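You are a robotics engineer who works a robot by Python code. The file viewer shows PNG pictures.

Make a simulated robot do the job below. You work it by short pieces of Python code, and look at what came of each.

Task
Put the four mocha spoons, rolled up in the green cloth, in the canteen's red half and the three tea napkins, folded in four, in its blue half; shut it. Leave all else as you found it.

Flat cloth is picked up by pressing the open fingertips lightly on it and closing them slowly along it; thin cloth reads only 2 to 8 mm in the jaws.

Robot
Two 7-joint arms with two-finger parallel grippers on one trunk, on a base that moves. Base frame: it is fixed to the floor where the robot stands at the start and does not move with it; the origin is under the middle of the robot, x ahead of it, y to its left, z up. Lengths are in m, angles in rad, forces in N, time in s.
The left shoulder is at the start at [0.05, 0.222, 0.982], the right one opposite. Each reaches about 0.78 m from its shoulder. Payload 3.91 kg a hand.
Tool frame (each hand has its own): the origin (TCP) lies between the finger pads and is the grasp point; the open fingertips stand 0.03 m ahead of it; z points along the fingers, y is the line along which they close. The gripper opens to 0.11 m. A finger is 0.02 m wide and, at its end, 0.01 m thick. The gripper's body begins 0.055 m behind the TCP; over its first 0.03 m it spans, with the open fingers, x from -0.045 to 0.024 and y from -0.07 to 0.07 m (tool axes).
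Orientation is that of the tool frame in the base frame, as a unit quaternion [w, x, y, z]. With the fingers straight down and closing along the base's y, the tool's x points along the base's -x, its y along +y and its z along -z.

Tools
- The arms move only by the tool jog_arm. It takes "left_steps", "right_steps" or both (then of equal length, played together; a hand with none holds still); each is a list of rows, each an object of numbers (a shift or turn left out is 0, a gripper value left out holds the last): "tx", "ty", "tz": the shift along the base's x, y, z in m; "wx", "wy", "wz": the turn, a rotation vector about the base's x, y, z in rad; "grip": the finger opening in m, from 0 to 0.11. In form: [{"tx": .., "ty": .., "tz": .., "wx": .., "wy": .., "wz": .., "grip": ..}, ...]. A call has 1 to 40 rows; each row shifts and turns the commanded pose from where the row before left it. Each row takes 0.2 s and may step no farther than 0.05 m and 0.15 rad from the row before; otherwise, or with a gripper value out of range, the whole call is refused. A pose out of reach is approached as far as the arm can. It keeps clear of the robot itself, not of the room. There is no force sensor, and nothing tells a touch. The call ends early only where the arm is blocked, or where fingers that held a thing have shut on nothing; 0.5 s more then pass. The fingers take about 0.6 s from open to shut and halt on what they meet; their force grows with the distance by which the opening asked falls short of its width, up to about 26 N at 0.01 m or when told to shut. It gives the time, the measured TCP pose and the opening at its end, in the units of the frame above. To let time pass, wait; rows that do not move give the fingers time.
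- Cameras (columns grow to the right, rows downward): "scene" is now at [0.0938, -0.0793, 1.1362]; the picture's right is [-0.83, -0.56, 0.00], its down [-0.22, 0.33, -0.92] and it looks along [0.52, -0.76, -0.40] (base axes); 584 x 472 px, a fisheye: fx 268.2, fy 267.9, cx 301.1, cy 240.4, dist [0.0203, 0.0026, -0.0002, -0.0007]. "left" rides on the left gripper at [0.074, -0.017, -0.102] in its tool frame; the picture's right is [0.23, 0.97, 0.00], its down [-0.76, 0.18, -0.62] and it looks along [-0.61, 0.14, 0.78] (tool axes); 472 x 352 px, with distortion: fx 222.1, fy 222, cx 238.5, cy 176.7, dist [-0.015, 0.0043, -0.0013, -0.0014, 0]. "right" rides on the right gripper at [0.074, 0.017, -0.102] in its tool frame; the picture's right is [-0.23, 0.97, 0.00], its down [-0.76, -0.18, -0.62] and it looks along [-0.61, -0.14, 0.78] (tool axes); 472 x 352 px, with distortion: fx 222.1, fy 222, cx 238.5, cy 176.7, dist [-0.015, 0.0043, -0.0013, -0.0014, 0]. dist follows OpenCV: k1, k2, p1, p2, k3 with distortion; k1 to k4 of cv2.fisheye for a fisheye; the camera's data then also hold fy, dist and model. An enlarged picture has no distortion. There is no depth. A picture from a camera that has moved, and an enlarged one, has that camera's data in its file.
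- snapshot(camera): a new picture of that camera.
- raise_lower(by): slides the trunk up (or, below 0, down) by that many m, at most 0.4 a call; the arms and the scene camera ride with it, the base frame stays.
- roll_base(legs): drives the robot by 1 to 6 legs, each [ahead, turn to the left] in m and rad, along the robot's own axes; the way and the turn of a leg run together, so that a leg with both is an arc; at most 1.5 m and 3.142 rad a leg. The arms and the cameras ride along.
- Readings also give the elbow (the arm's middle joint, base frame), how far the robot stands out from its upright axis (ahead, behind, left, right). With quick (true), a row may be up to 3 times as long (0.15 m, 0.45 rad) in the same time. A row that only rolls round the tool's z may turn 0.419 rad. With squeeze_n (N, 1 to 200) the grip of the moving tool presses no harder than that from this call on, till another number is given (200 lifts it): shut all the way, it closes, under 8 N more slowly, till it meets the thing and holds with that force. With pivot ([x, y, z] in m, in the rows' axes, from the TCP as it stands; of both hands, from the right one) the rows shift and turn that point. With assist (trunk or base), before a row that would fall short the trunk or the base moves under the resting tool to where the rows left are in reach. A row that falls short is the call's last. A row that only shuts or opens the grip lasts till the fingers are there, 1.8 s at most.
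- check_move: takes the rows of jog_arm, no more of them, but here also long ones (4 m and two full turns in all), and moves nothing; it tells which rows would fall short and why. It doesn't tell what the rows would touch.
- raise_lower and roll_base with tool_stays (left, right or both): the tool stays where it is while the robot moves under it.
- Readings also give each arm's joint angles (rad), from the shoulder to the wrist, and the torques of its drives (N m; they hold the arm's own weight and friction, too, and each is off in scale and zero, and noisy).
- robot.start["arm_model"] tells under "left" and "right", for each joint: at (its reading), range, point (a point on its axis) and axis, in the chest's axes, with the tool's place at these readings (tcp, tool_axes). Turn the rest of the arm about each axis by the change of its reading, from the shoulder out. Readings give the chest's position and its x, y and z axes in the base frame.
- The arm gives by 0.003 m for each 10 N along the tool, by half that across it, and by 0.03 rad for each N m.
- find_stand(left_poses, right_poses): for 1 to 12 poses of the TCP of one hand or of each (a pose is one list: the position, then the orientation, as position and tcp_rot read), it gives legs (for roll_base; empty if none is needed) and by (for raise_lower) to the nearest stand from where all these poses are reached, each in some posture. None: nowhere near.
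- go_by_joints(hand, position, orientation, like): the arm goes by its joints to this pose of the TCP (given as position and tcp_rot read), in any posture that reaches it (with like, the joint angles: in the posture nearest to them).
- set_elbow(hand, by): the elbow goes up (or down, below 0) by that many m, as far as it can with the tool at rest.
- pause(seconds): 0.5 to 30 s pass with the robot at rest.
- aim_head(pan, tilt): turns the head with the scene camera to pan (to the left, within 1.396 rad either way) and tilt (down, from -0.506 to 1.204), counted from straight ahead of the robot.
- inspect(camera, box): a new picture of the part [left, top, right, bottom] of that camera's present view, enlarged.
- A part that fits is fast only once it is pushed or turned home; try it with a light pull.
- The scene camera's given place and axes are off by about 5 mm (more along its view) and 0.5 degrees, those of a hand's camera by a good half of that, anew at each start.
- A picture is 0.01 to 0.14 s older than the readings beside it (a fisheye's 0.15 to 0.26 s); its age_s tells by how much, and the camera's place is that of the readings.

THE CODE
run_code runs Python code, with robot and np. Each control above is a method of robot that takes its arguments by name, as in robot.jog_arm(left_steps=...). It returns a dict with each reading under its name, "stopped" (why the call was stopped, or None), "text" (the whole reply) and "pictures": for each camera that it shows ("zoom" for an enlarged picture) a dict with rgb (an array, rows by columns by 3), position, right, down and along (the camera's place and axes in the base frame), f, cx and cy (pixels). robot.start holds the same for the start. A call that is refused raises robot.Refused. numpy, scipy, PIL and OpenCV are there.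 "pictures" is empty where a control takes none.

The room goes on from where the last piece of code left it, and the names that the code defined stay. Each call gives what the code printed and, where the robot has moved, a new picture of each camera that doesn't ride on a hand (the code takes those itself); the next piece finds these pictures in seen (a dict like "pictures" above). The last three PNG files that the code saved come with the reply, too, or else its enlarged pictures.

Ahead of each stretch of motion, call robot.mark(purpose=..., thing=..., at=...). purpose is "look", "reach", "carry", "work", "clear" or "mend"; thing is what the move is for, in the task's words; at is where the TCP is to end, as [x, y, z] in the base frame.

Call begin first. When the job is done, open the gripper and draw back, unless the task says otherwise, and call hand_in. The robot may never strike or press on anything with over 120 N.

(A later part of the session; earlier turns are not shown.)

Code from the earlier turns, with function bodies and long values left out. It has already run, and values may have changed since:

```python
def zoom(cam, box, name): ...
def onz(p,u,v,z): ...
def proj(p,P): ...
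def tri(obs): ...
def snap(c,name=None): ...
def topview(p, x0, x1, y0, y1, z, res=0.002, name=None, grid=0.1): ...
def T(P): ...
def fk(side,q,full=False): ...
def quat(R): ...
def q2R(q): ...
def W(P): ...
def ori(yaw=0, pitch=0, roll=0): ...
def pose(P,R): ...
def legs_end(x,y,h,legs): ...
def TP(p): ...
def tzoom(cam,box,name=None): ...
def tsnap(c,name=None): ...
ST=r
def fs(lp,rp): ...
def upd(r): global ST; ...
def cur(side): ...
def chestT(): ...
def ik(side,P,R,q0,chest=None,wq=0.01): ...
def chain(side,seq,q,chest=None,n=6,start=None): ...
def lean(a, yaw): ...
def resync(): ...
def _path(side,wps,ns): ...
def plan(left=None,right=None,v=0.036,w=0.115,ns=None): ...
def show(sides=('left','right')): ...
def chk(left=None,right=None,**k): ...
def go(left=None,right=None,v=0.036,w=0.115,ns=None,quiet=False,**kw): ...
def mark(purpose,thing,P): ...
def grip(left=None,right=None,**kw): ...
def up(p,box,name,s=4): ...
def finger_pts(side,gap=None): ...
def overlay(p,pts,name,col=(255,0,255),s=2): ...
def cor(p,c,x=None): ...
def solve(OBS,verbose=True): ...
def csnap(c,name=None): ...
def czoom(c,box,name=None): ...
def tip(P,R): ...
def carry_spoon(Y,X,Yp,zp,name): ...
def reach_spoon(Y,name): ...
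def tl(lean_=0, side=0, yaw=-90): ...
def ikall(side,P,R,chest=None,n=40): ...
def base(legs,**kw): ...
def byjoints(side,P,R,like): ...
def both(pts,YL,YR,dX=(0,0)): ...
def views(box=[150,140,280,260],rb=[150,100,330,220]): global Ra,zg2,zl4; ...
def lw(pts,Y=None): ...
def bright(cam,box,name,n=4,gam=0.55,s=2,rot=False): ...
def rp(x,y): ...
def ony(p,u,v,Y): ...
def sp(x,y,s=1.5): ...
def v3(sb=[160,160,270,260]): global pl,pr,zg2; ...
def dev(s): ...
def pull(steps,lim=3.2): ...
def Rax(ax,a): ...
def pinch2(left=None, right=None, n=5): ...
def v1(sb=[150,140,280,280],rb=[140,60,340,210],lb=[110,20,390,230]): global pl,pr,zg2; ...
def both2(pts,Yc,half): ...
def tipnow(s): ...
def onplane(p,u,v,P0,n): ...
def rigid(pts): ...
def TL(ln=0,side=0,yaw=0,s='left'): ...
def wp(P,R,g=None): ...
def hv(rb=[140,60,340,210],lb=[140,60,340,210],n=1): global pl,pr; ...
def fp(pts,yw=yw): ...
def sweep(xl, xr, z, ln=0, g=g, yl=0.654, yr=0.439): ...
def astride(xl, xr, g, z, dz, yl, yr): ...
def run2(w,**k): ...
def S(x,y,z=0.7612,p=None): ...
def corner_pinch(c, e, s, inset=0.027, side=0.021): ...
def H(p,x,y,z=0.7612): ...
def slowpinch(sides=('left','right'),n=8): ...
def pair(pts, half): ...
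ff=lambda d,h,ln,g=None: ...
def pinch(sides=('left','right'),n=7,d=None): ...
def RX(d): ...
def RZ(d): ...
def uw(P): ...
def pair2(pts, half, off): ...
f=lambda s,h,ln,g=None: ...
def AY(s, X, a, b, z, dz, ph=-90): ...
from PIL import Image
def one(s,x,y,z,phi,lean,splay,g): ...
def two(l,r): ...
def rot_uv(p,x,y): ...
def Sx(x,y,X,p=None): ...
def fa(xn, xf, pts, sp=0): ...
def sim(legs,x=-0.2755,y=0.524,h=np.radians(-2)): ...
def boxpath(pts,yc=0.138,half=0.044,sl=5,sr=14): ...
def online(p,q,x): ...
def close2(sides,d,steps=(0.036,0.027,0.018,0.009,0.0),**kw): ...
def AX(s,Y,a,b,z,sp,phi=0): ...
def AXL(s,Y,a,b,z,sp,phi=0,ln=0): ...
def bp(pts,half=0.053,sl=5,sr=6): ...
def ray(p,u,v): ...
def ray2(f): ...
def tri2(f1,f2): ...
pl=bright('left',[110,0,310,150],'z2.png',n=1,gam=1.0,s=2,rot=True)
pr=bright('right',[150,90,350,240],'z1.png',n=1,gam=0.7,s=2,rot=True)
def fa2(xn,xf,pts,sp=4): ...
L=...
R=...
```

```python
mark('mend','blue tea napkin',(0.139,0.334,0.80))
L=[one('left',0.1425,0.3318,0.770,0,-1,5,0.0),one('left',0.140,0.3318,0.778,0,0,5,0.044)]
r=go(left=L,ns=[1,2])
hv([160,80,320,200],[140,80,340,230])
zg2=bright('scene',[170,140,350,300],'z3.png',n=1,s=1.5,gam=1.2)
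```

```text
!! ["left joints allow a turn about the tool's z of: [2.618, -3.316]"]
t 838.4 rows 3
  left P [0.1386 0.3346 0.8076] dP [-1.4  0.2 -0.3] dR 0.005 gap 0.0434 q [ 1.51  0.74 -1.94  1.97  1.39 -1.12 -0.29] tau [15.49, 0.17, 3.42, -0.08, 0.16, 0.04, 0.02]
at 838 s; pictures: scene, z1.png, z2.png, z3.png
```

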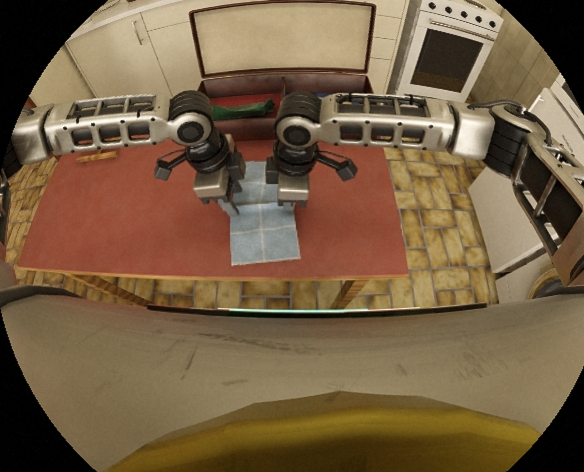

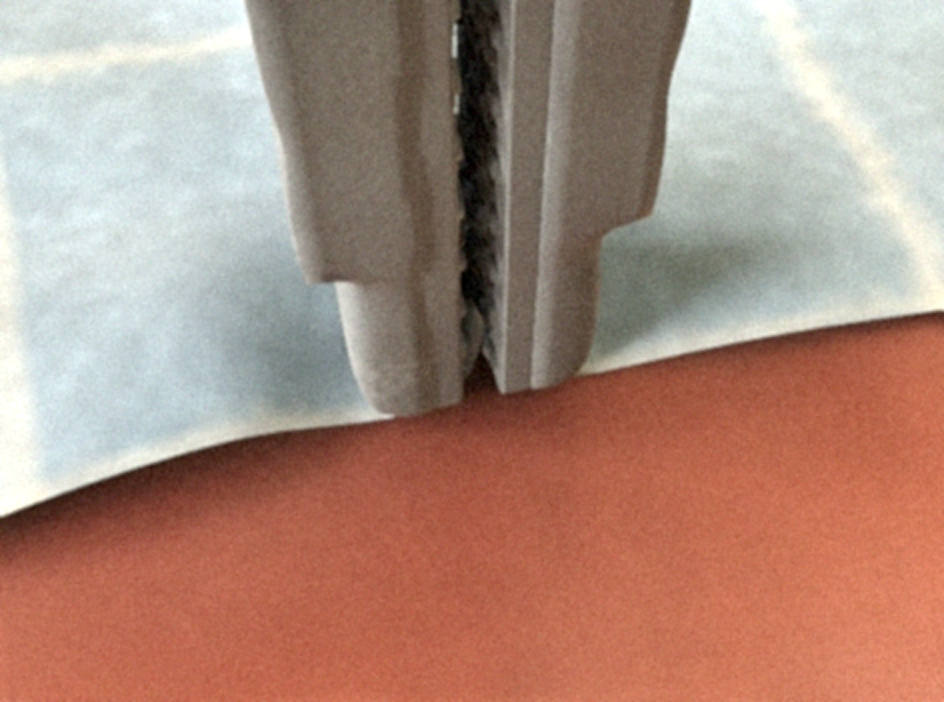

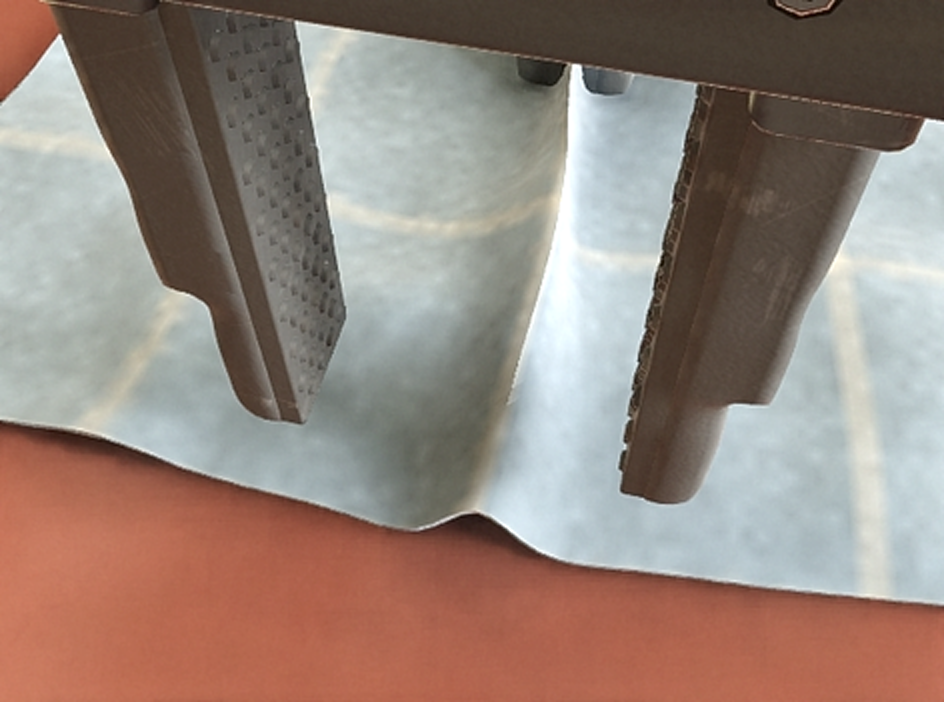

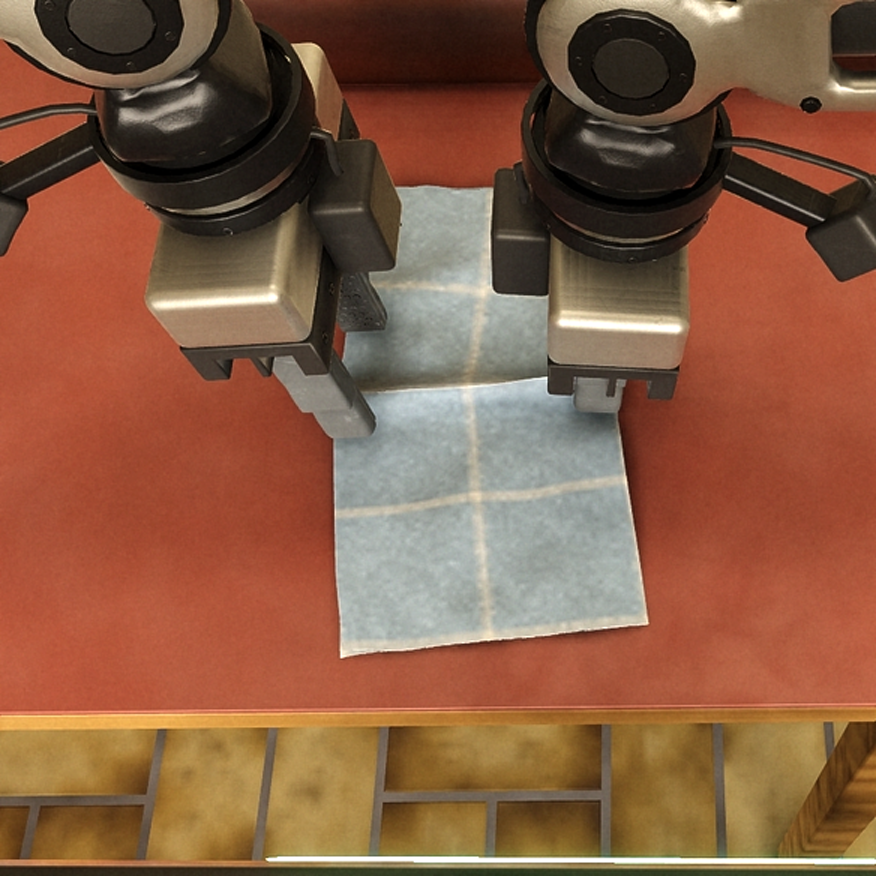

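```python
for z in (0.765,0.768,0.772):
    print(z,'L peak',H(pl,474,512,z),H(pl,510,395,z),H(pl,540,290,z),'S',S(375,390,z),S(470,384,z))
print('L feet',H(pl,416,528,0.7625),H(pl,560,561,0.7625),'hem',H(pl,300,500,0.7625),H(pl,700,577,0.7625))
print('lines',H(pl,85,428,0.764),H(pl,878,598,0.7625))
```

```text
0.765 L peak [0.1369 0.3416 0.765 ] [0.1361 0.32   0.765 ] [0.1356 0.2969 0.765 ] S [0.1369 0.3274 0.765 ] [0.1399 0.2847 0.765 ]
0.768 L peak [0.1366 0.3432 0.768 ] [0.1357 0.3222 0.768 ] [0.1352 0.2996 0.768 ] S [0.1351 0.3265 0.768 ] [0.138  0.2841 0.768 ]
0.772 L peak [0.1361 0.3454 0.772 ] [0.1353 0.325  0.772 ] [0.1348 0.3031 0.772 ] S [0.1326 0.3254 0.772 ] [0.1355 0.2834 0.772 ]
L feet [0.1448 0.3447 0.7625] [0.1234 0.3449 0.7625] hem [0.1628 0.3444 0.7625] [0.1037 0.3426 0.7625]
lines [0.199  0.3412 0.764 ] [0.079  0.3399 0.7625]
at 838 s; pictures: none, as the robot has not moved
```

```python
xc=0.1366
L=[one('left',xc,0.3330,0.768,0,-0.5,5,0.031),one('left',xc,0.3330,0.7635,0,-0.5,5,0.031),one('left',xc,0.3330,0.7603,0,-0.5,5,0.031)]
L+=[one('left',xc+dx,0.3330,0.7603,0,-0.5,5,g) for g,dx in ((0.031,0),(0.027,0.0003),(0.023,0.0006),(0.019,0.001),(0.015,0.0013))]
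r=go(left=L,ns=[2,1,1,1,1,1,1,1])
hv([160,80,320,200],[160,80,320,200])
zg2=bright('scene',[170,140,350,300],'z3.png',n=1,s=1.5,gam=1.2)
```

```text
!! ["left joints allow a turn about the tool's z of: [2.618, -3.316]"]
t 841.2 rows 9
  left P [0.1371 0.3356 0.7921] dP [-1.1  0.   1.9] dR 0.002 gap 0.015 q [ 1.48  0.73 -1.95  1.94  1.36 -1.11 -0.3 ] tau [13.73, -0.35, 2.94, 0.31, 0.17, -0.01, 0.01]
at 841 s; pictures: scene, z1.png, z2.png, z3.png
```

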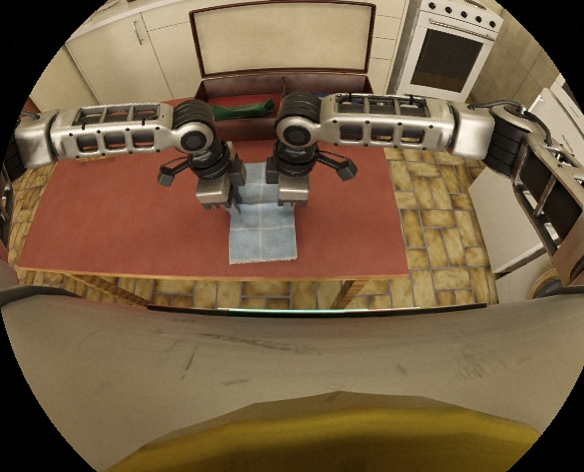

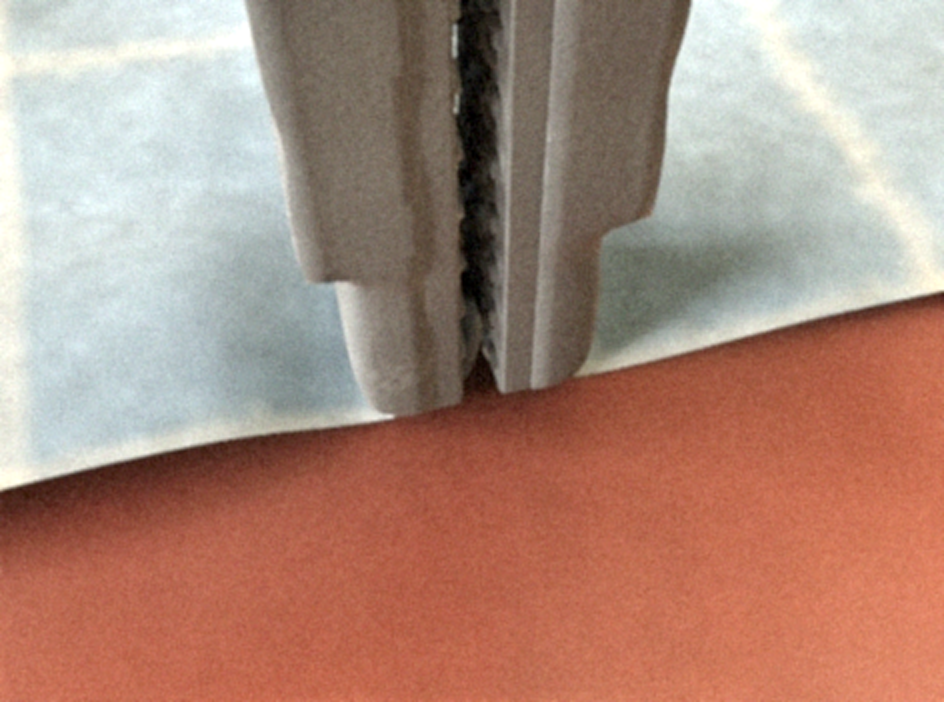

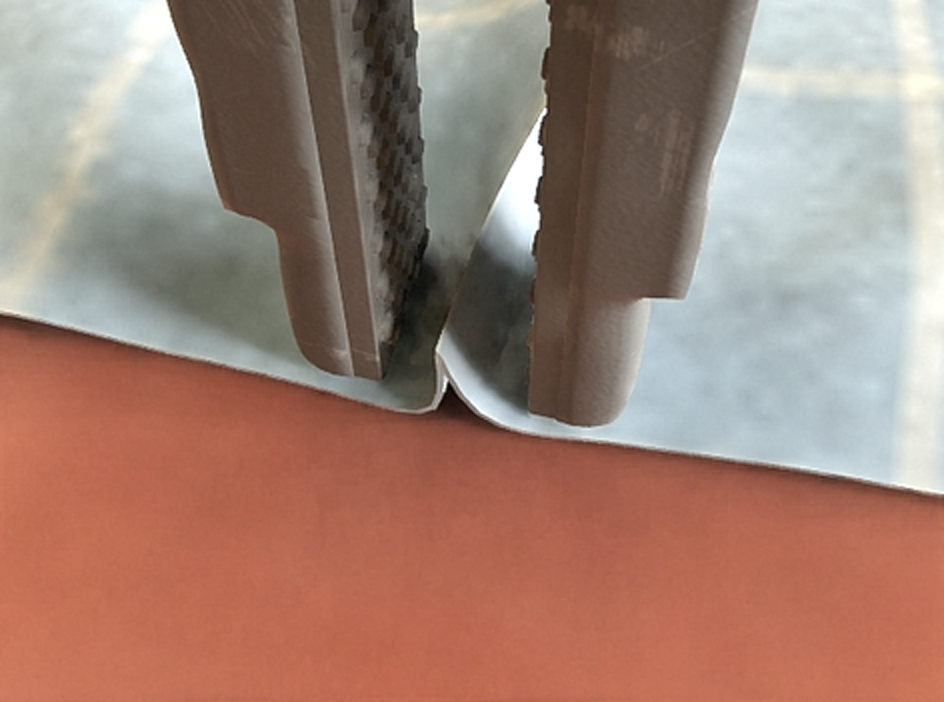

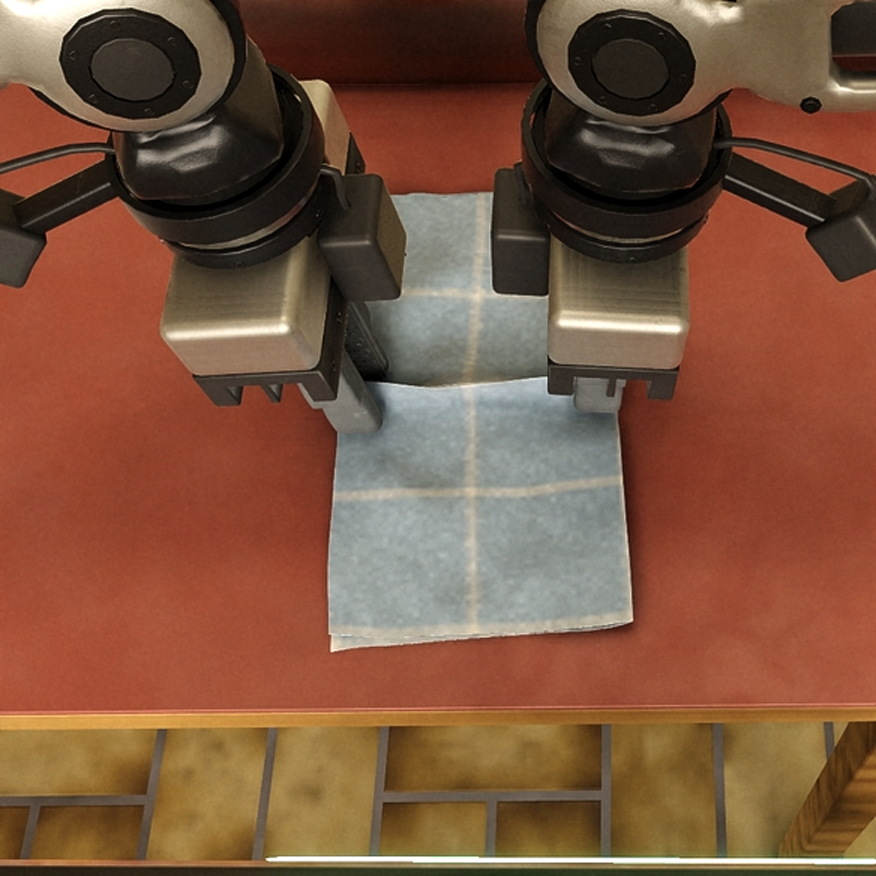

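```python
hv([160,80,320,200],[205,125,275,177.5])
im=Image.open('z2.png').convert('RGB'); a=np.asarray(im).astype(float)/255; Image.fromarray((np.clip(a*1.4,0,1)**0.7*255).astype('uint8')).save('z2.png')
zg2=bright('scene',[220,140,320,280],'z3.png',n=1,s=1.5,gam=1.2)
p_all=robot.snapshot(camera='left')['pictures']['left']
Image.fromarray(p_all['rgb'][::-1,::-1]).resize((1416,1056),Image.LANCZOS).save('z1.png')
```

```text
at 841 s; pictures: z2.png, z3.png, z1.png
```

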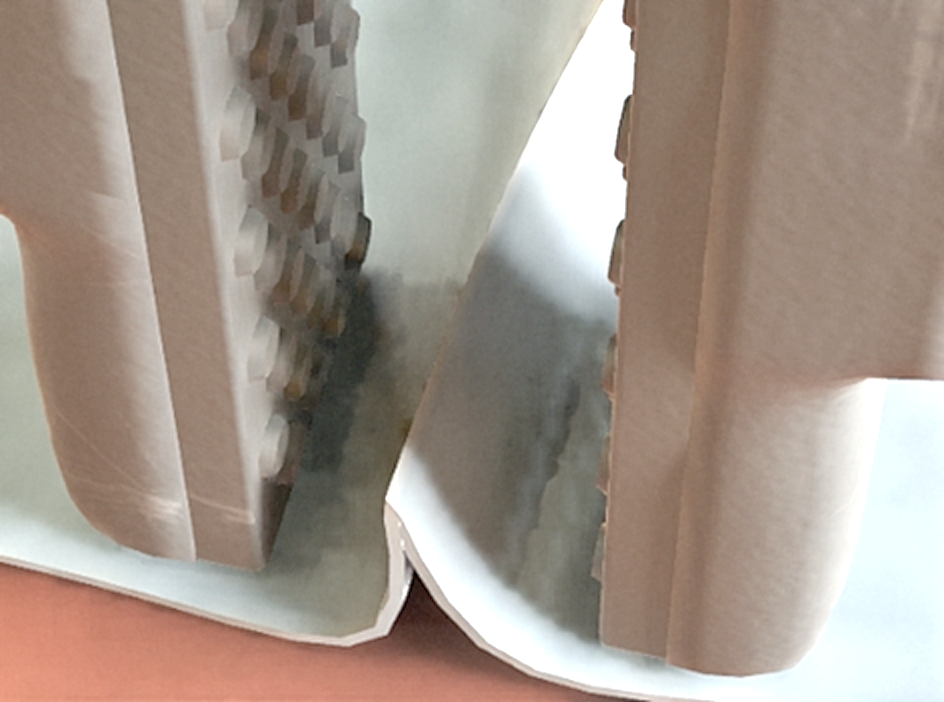

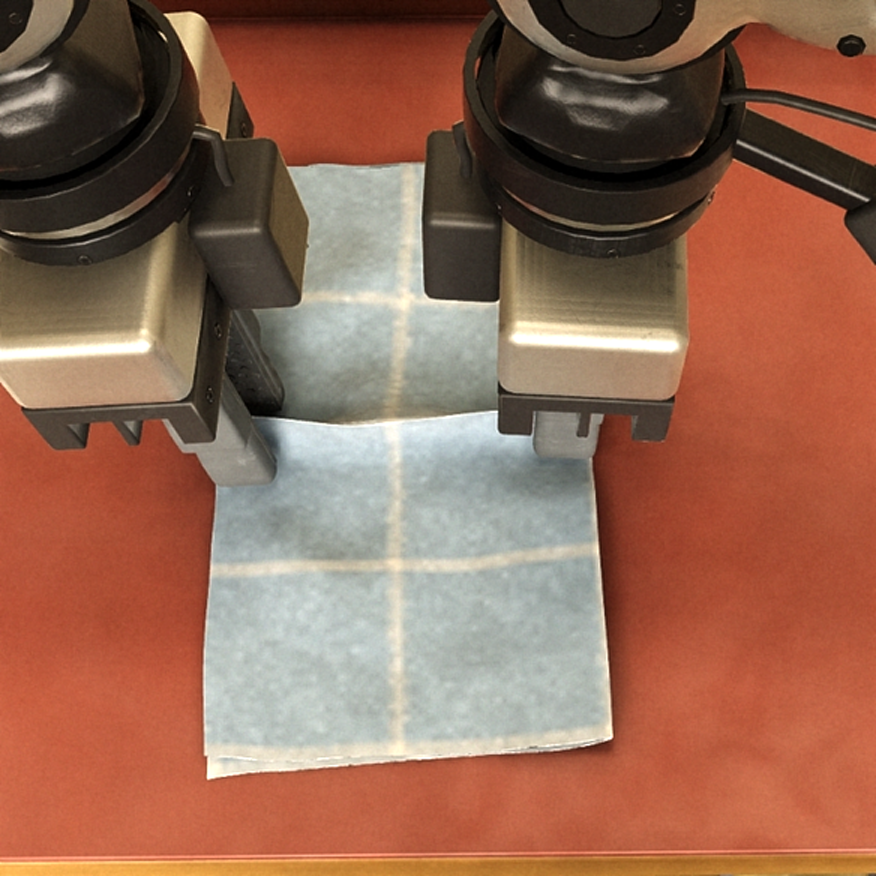

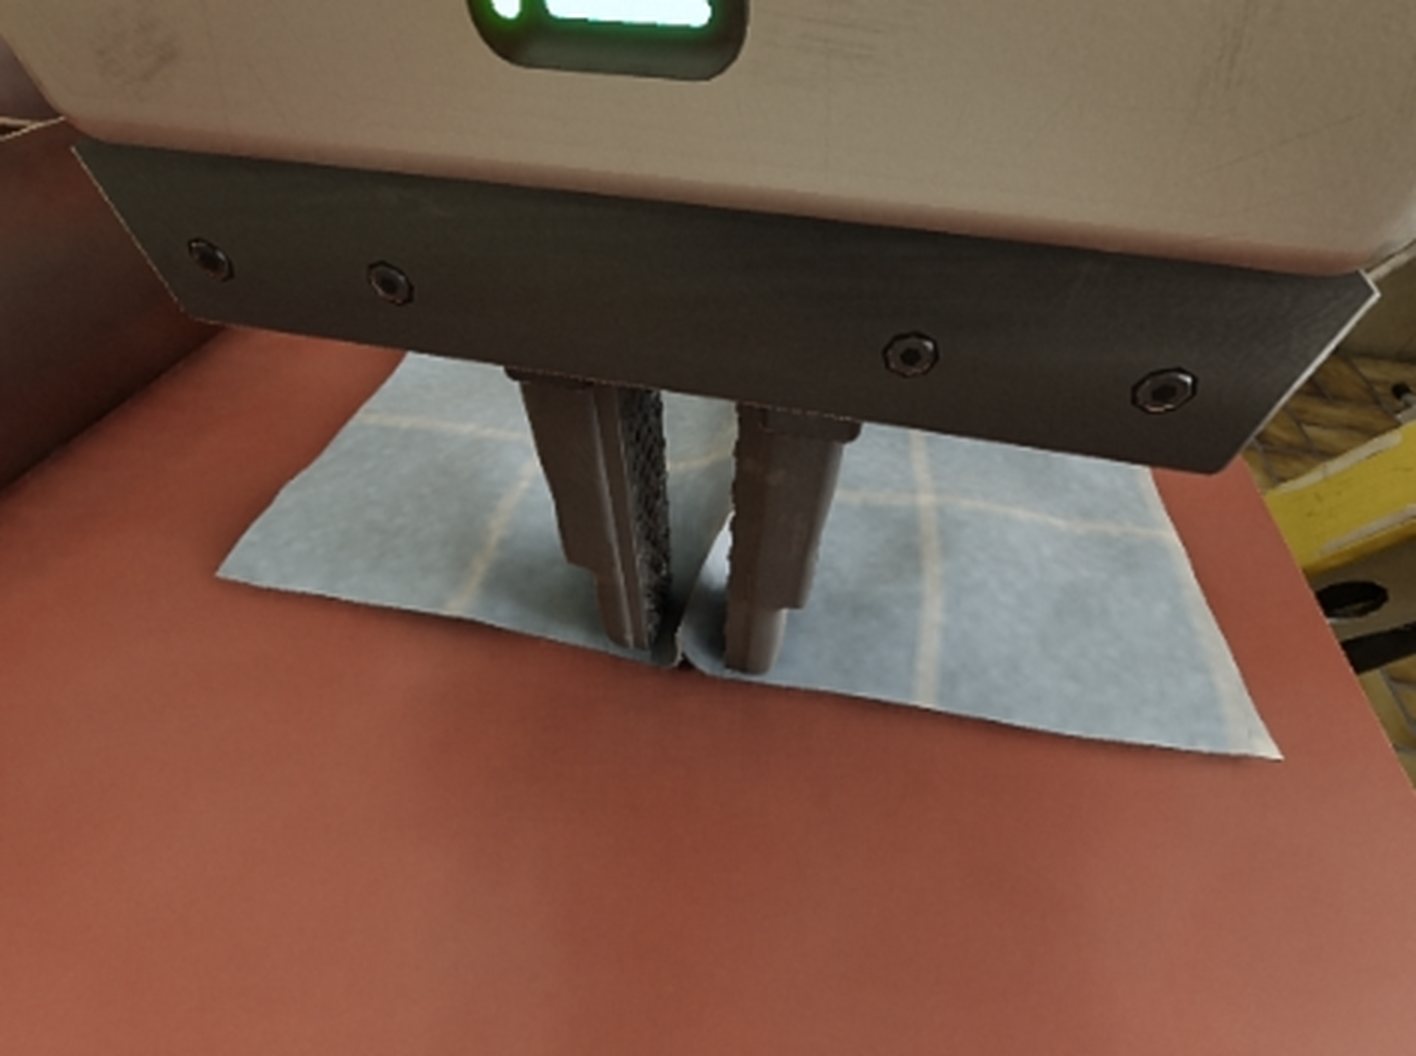

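```python
r=close2(['left'],{'left':np.array([-0.001,0,0])},steps=(0.010,0.005,0.0))
hv([160,80,320,200],[160,80,320,200])
zg2=bright('scene',[170,140,350,300],'z3.png',n=1,s=1.5,gam=1.2)
```

```text
!! ["left joints allow a turn about the tool's z of: [2.618, -3.316]"]
t 842.6 rows 3
  left P [0.1367 0.3359 0.792 ] dP [-0.5  0.3  1.8] dR 0.004 gap 0.0021 q [ 1.48  0.73 -1.95  1.95  1.36 -1.1  -0.3 ] tau [13.64, -0.62, 2.67, 0.63, 0.18, -0.06, 0.09]
at 843 s; pictures: scene, z1.png, z2.png, z3.png
```

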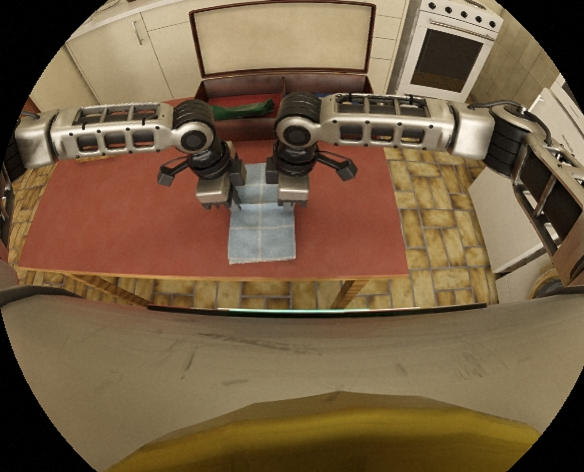

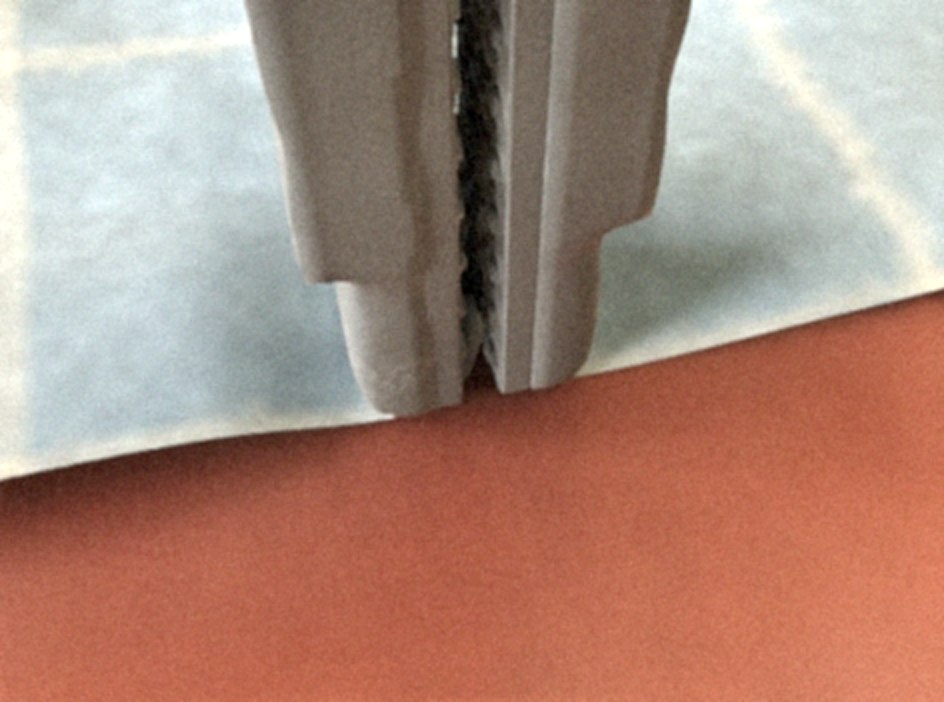

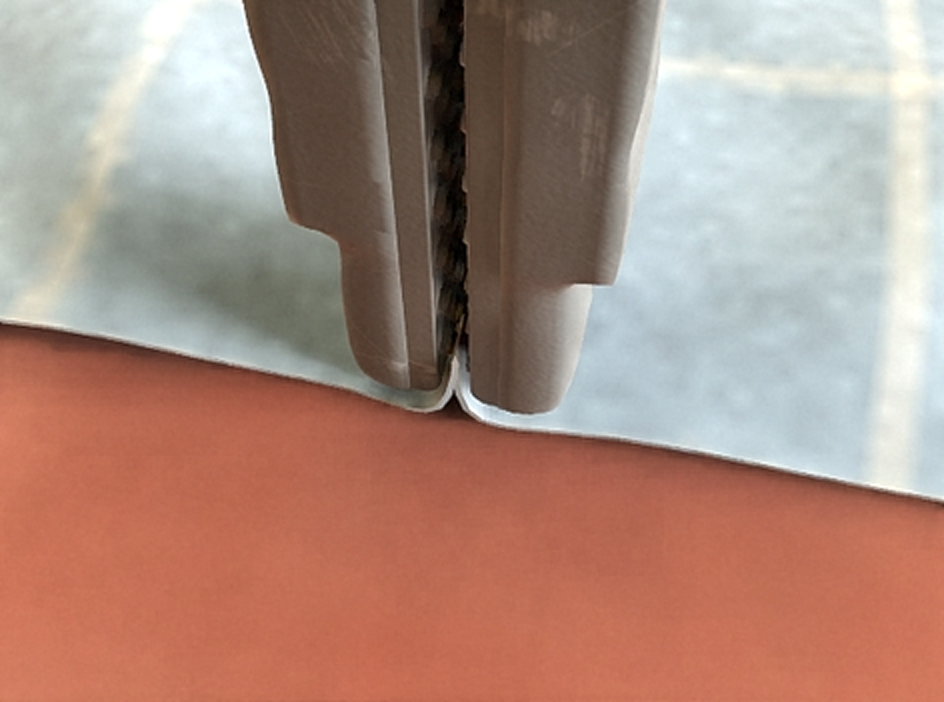

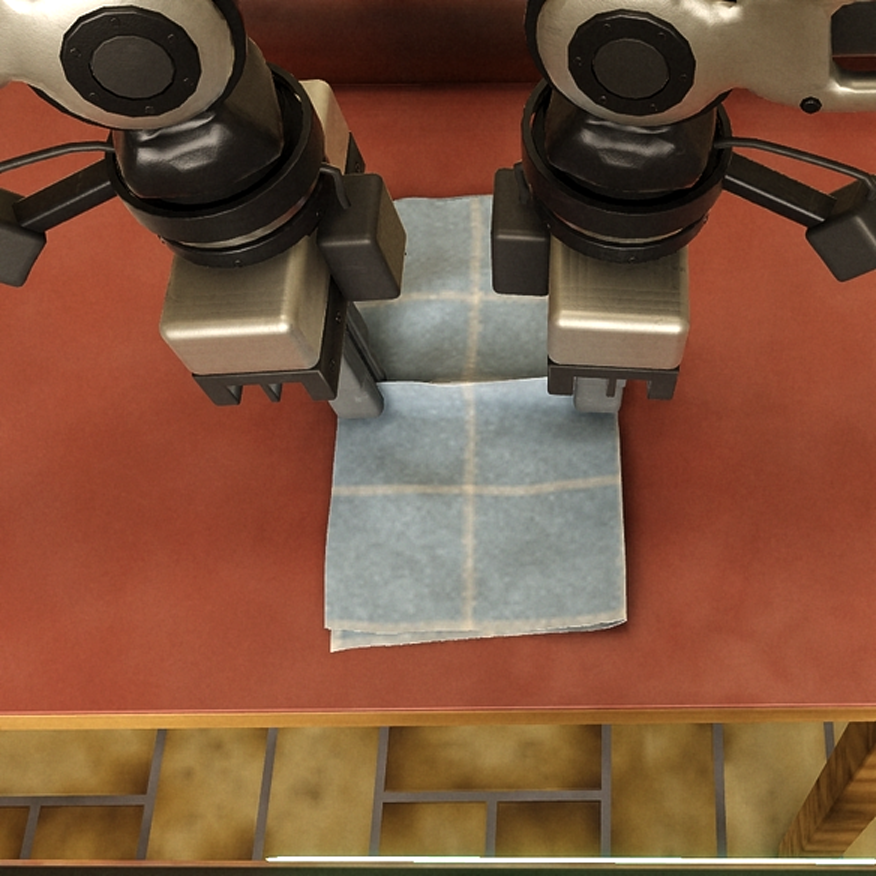

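```python
mark('carry','blue tea napkin',(0.138,0.28,0.825))
L=[one('left',0.1370,0.3330,0.772,0,0,5,0.0),one('left',0.138,0.3328,0.793,0,0,5,0.0)]
R=[one('right',0.1395,0.2262,0.772,0,0,6,0.0),one('right',0.138,0.2264,0.793,0,0,6,0.0)]
r=go(left=L,right=R,ns=[1,2])
hv([120,80,360,260],[120,80,360,260])
zg2=bright('scene',[170,140,350,300],'z3.png',n=1,s=1.5,gam=1.2)
```

```text
!! ["left joints allow a turn about the tool's z of: [2.618, -3.316]", "right joints allow a turn about the tool's z of: [3.491, -2.793]"]
t 843.6 rows 3
  left P [0.1364 0.3361 0.8231] dP [-1.6  0.7  0.2] dR 0.002 gap 0.0021 q [ 1.53  0.76 -1.92  2.    1.41 -1.16 -0.29] tau [16.0, -0.25, 3.72, -0.21, 0.13, -0.06, 0.0]
  right P [0.138  0.224  0.8224] dP [ 0.   0.8 -0.4] dR 0.007 gap 0.0028 q [ 1.29  0.24 -1.62  1.7   1.29 -1.38 -0.11] tau [11.68, -0.72, 6.47, 2.03, 0.06, 0.09, 0.03]
at 844 s; pictures: scene, z1.png, z2.png, z3.png
```

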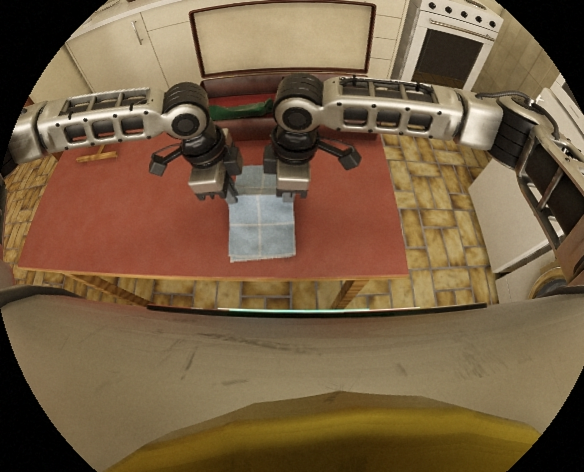

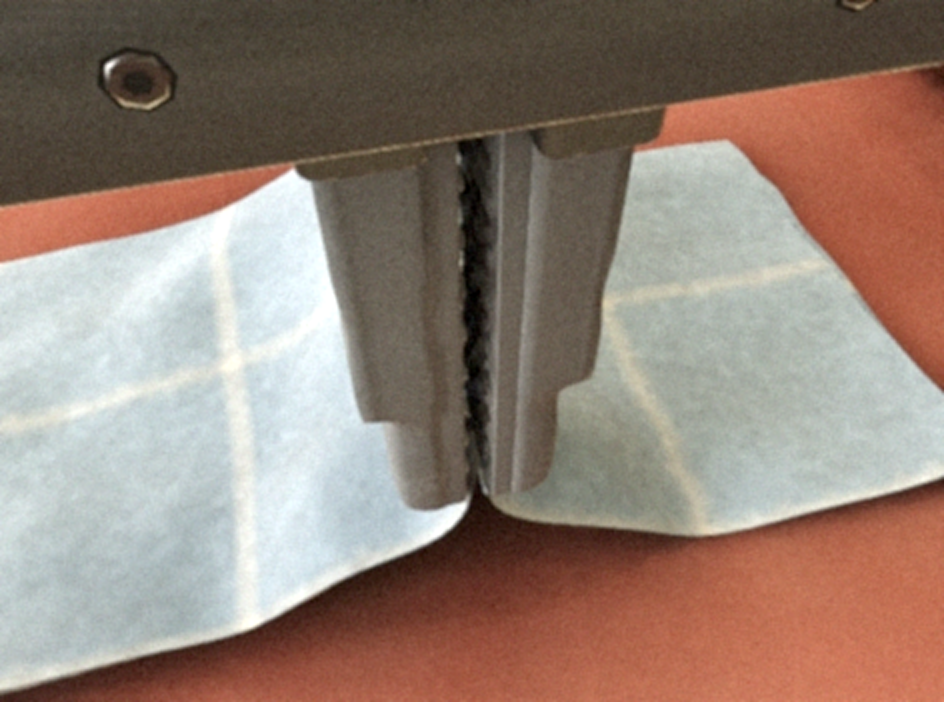

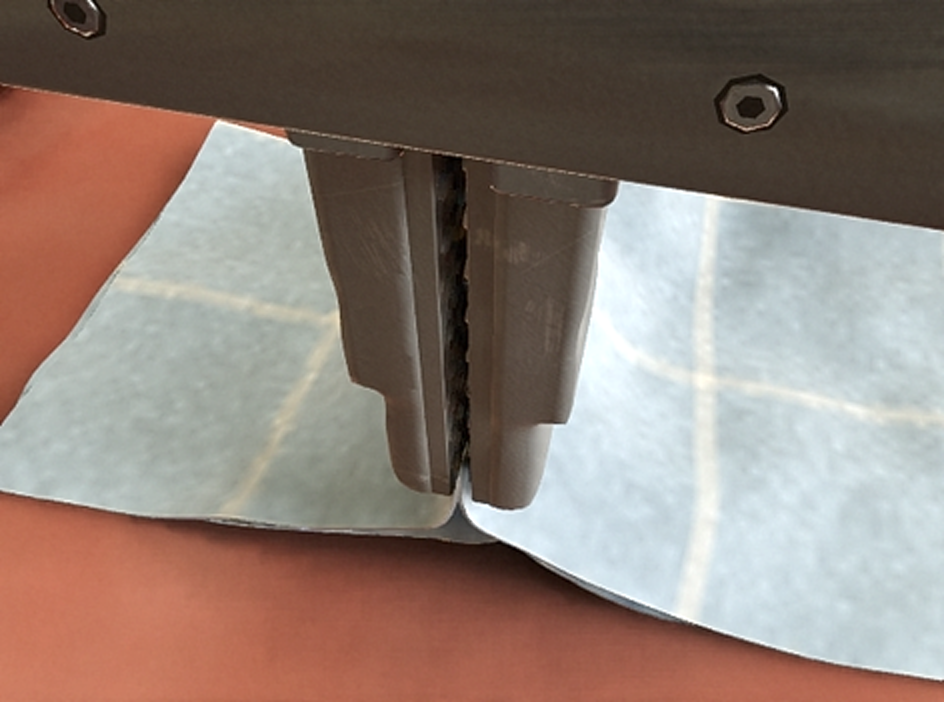

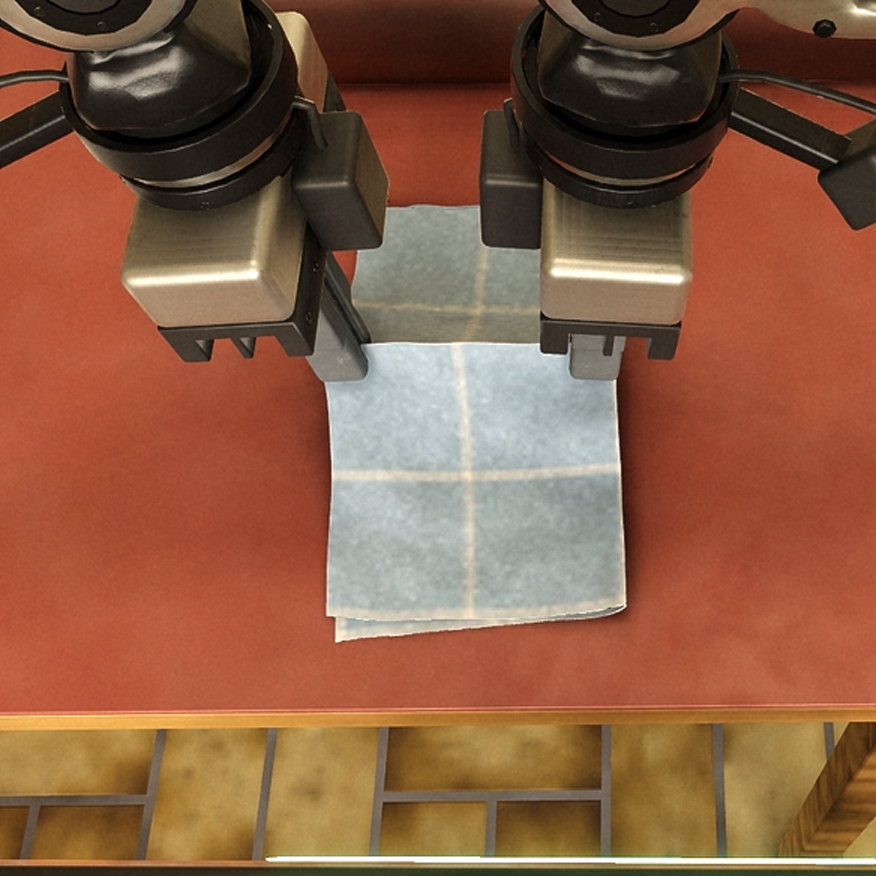

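```python
mark('mend','blue tea napkin',(0.138,0.28,0.792))
L=[one('left',0.138,0.3330,0.778,0,0,5,0.0),one('left',0.138,0.3330,0.768,0,0.3,5,0.0),one('left',0.138,0.3330,0.7632,0,0.3,5,0.0)]
R=[one('right',0.138,0.2262,0.778,0,0,6,0.0),one('right',0.138,0.2262,0.768,0,0,6,0.0),one('right',0.138,0.2262,0.7625,0,0,6,0.0)]
r=go(left=L,right=R,ns=[2,1,1])
print(ST.keys() if hasattr(ST,'keys') else type(ST))
hv([120,80,360,260],[120,80,360,260])
zg2=bright('scene',[170,140,350,300],'z3.png',n=1,s=1.5,gam=1.2)
```

```text
!! ["left joints allow a turn about the tool's z of: [2.793, -3.316]", "right joints allow a turn about the tool's z of: [3.665, -2.967]"]
t 844.7 rows 4
  left P [0.1371 0.3359 0.793 ] dP [-0.7  0.2 -0.1] dR 0.004 gap 0.0021 q [ 1.47  0.74 -1.94  1.96  1.35 -1.11 -0.29] tau [15.42, -0.11, 3.62, 0.74, -0.02, 0.13, 0.03]
  right P [0.1379 0.2242 0.7921] dP [-0.1  1.1 -0.2] dR 0.006 gap 0.0028 q [ 1.24  0.23 -1.66  1.66  1.24 -1.33 -0.13] tau [10.59, -1.68, 5.86, 1.92, -0.13, 0.22, 0.0]
dict_keys(['stopped', 'text', 't', 'left_position', 'left_tcp_rot', 'left_finger_gap', 'left_joint angles', 'left_joint torques', 'left_elbow', 'right_position', 'right_tcp_rot', 'right_finger_gap', 'right_joint angles', 'right_joint torques', 'right_elbow', "left joints allow a turn about the tool's z of", "right joints allow a turn about the tool's z of", 'trunk travel left (down, up)', 'robot x, y, heading', 'stands out', 'chest position', 'chest axes', 'head pan, tilt', 'pictures'])
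at 845 s; pictures: scene, z1.png, z2.png, z3.png
```

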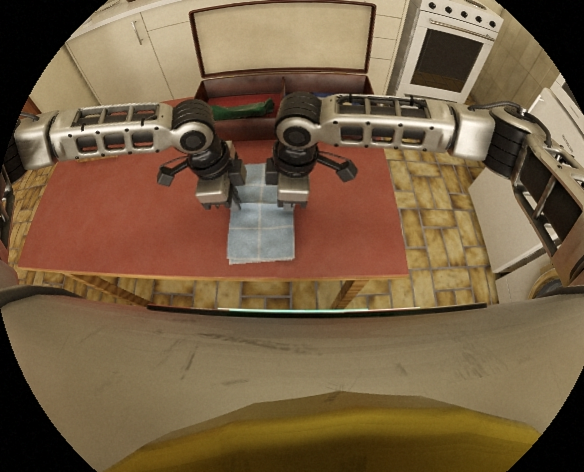

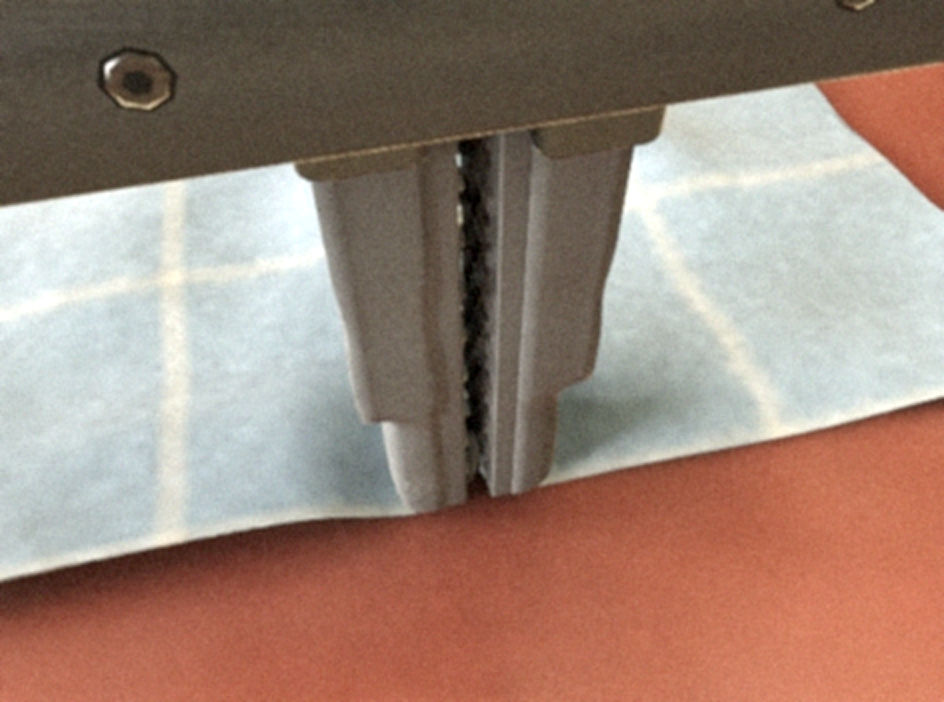

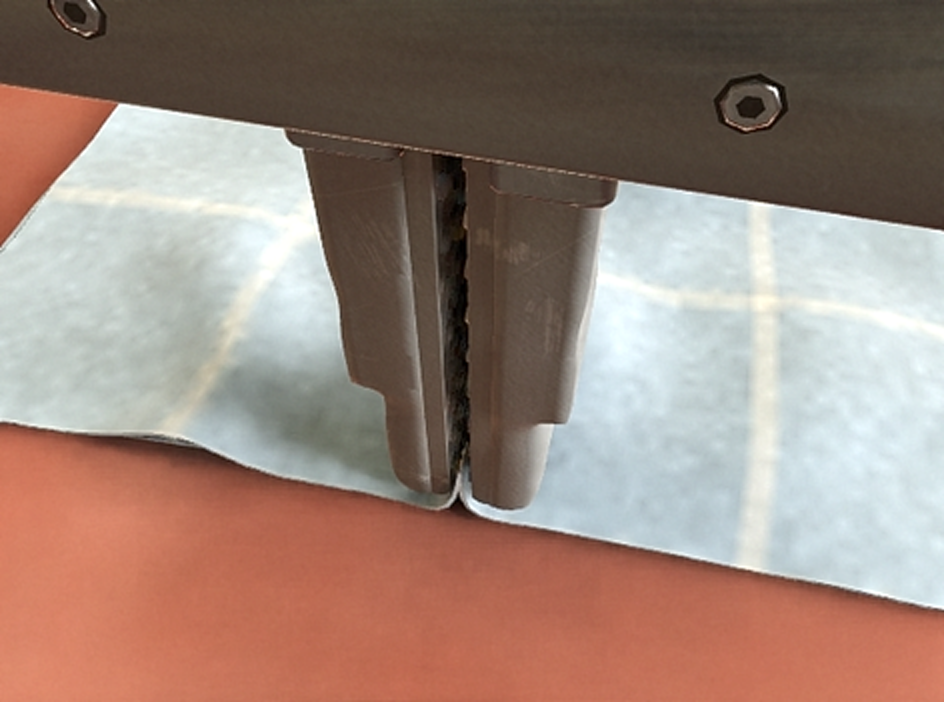

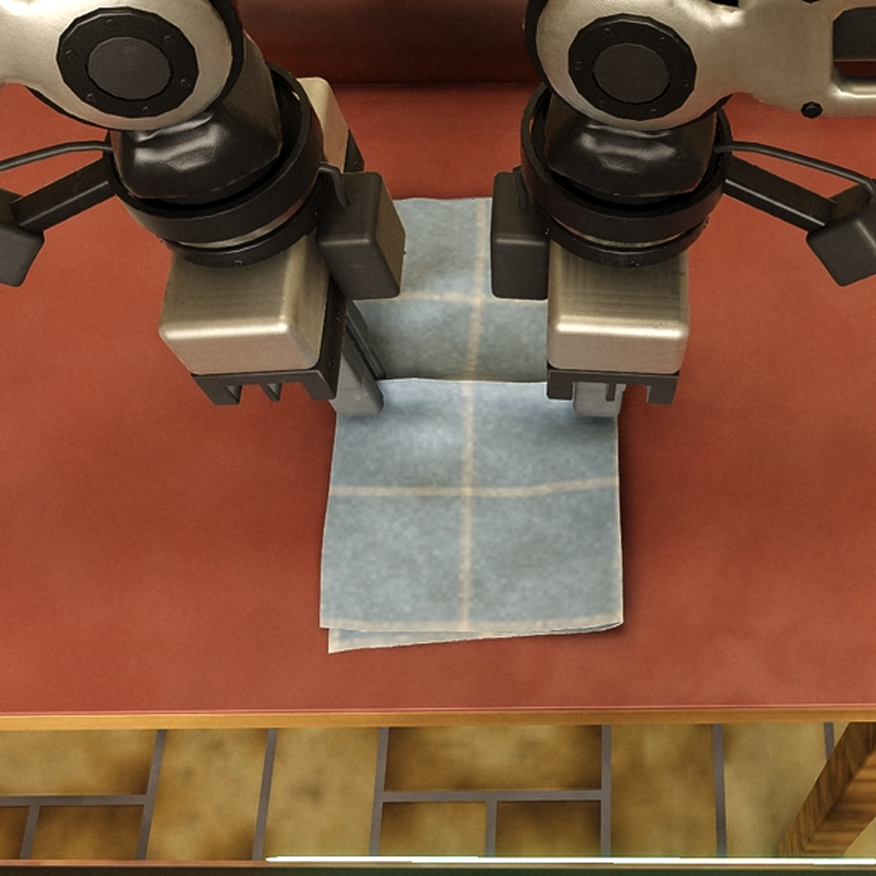

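```python
def leanm(s):
    from scipy.spatial.transform import Rotation as _R
    q=ST[s+'_tcp_rot']; M=_R.from_quat([q[1],q[2],q[3],q[0]]).as_matrix()
    return np.degrees(np.arcsin(M[2,1]))
L=[AXL('left',0.3330,0.138,0.138,0.7610,5,0,0.0)]+[AXL('left',0.3330,0.1368-d,0.1392,0.7610,5,0,0.0) for d in (0.005,0.0105)]
r=go(left=L,ns=[1,1,2])
print(leanm('left'),leanm('right'))
hv([120,80,360,260],[180,100,300,190])
zg2=bright('scene',[170,140,350,300],'z3.png',n=1,s=1.5,gam=1.2)
```

```text
!! ["left joints allow a turn about the tool's z of: [2.793, -3.316]"]
t 846.2 rows 4
  left P [0.1324 0.3356 0.7922] dP [-0.3 -0.   1.3] dR 0.003 gap 0.0133 q [ 1.48  0.74 -1.97  1.97  1.35 -1.1  -0.27] tau [13.07, -0.51, 2.85, 0.42, 0.21, -0.15, 0.02]
0.0037782759115963416 -0.1602857375844388
at 846 s; pictures: scene, z1.png, z2.png, z3.png
```

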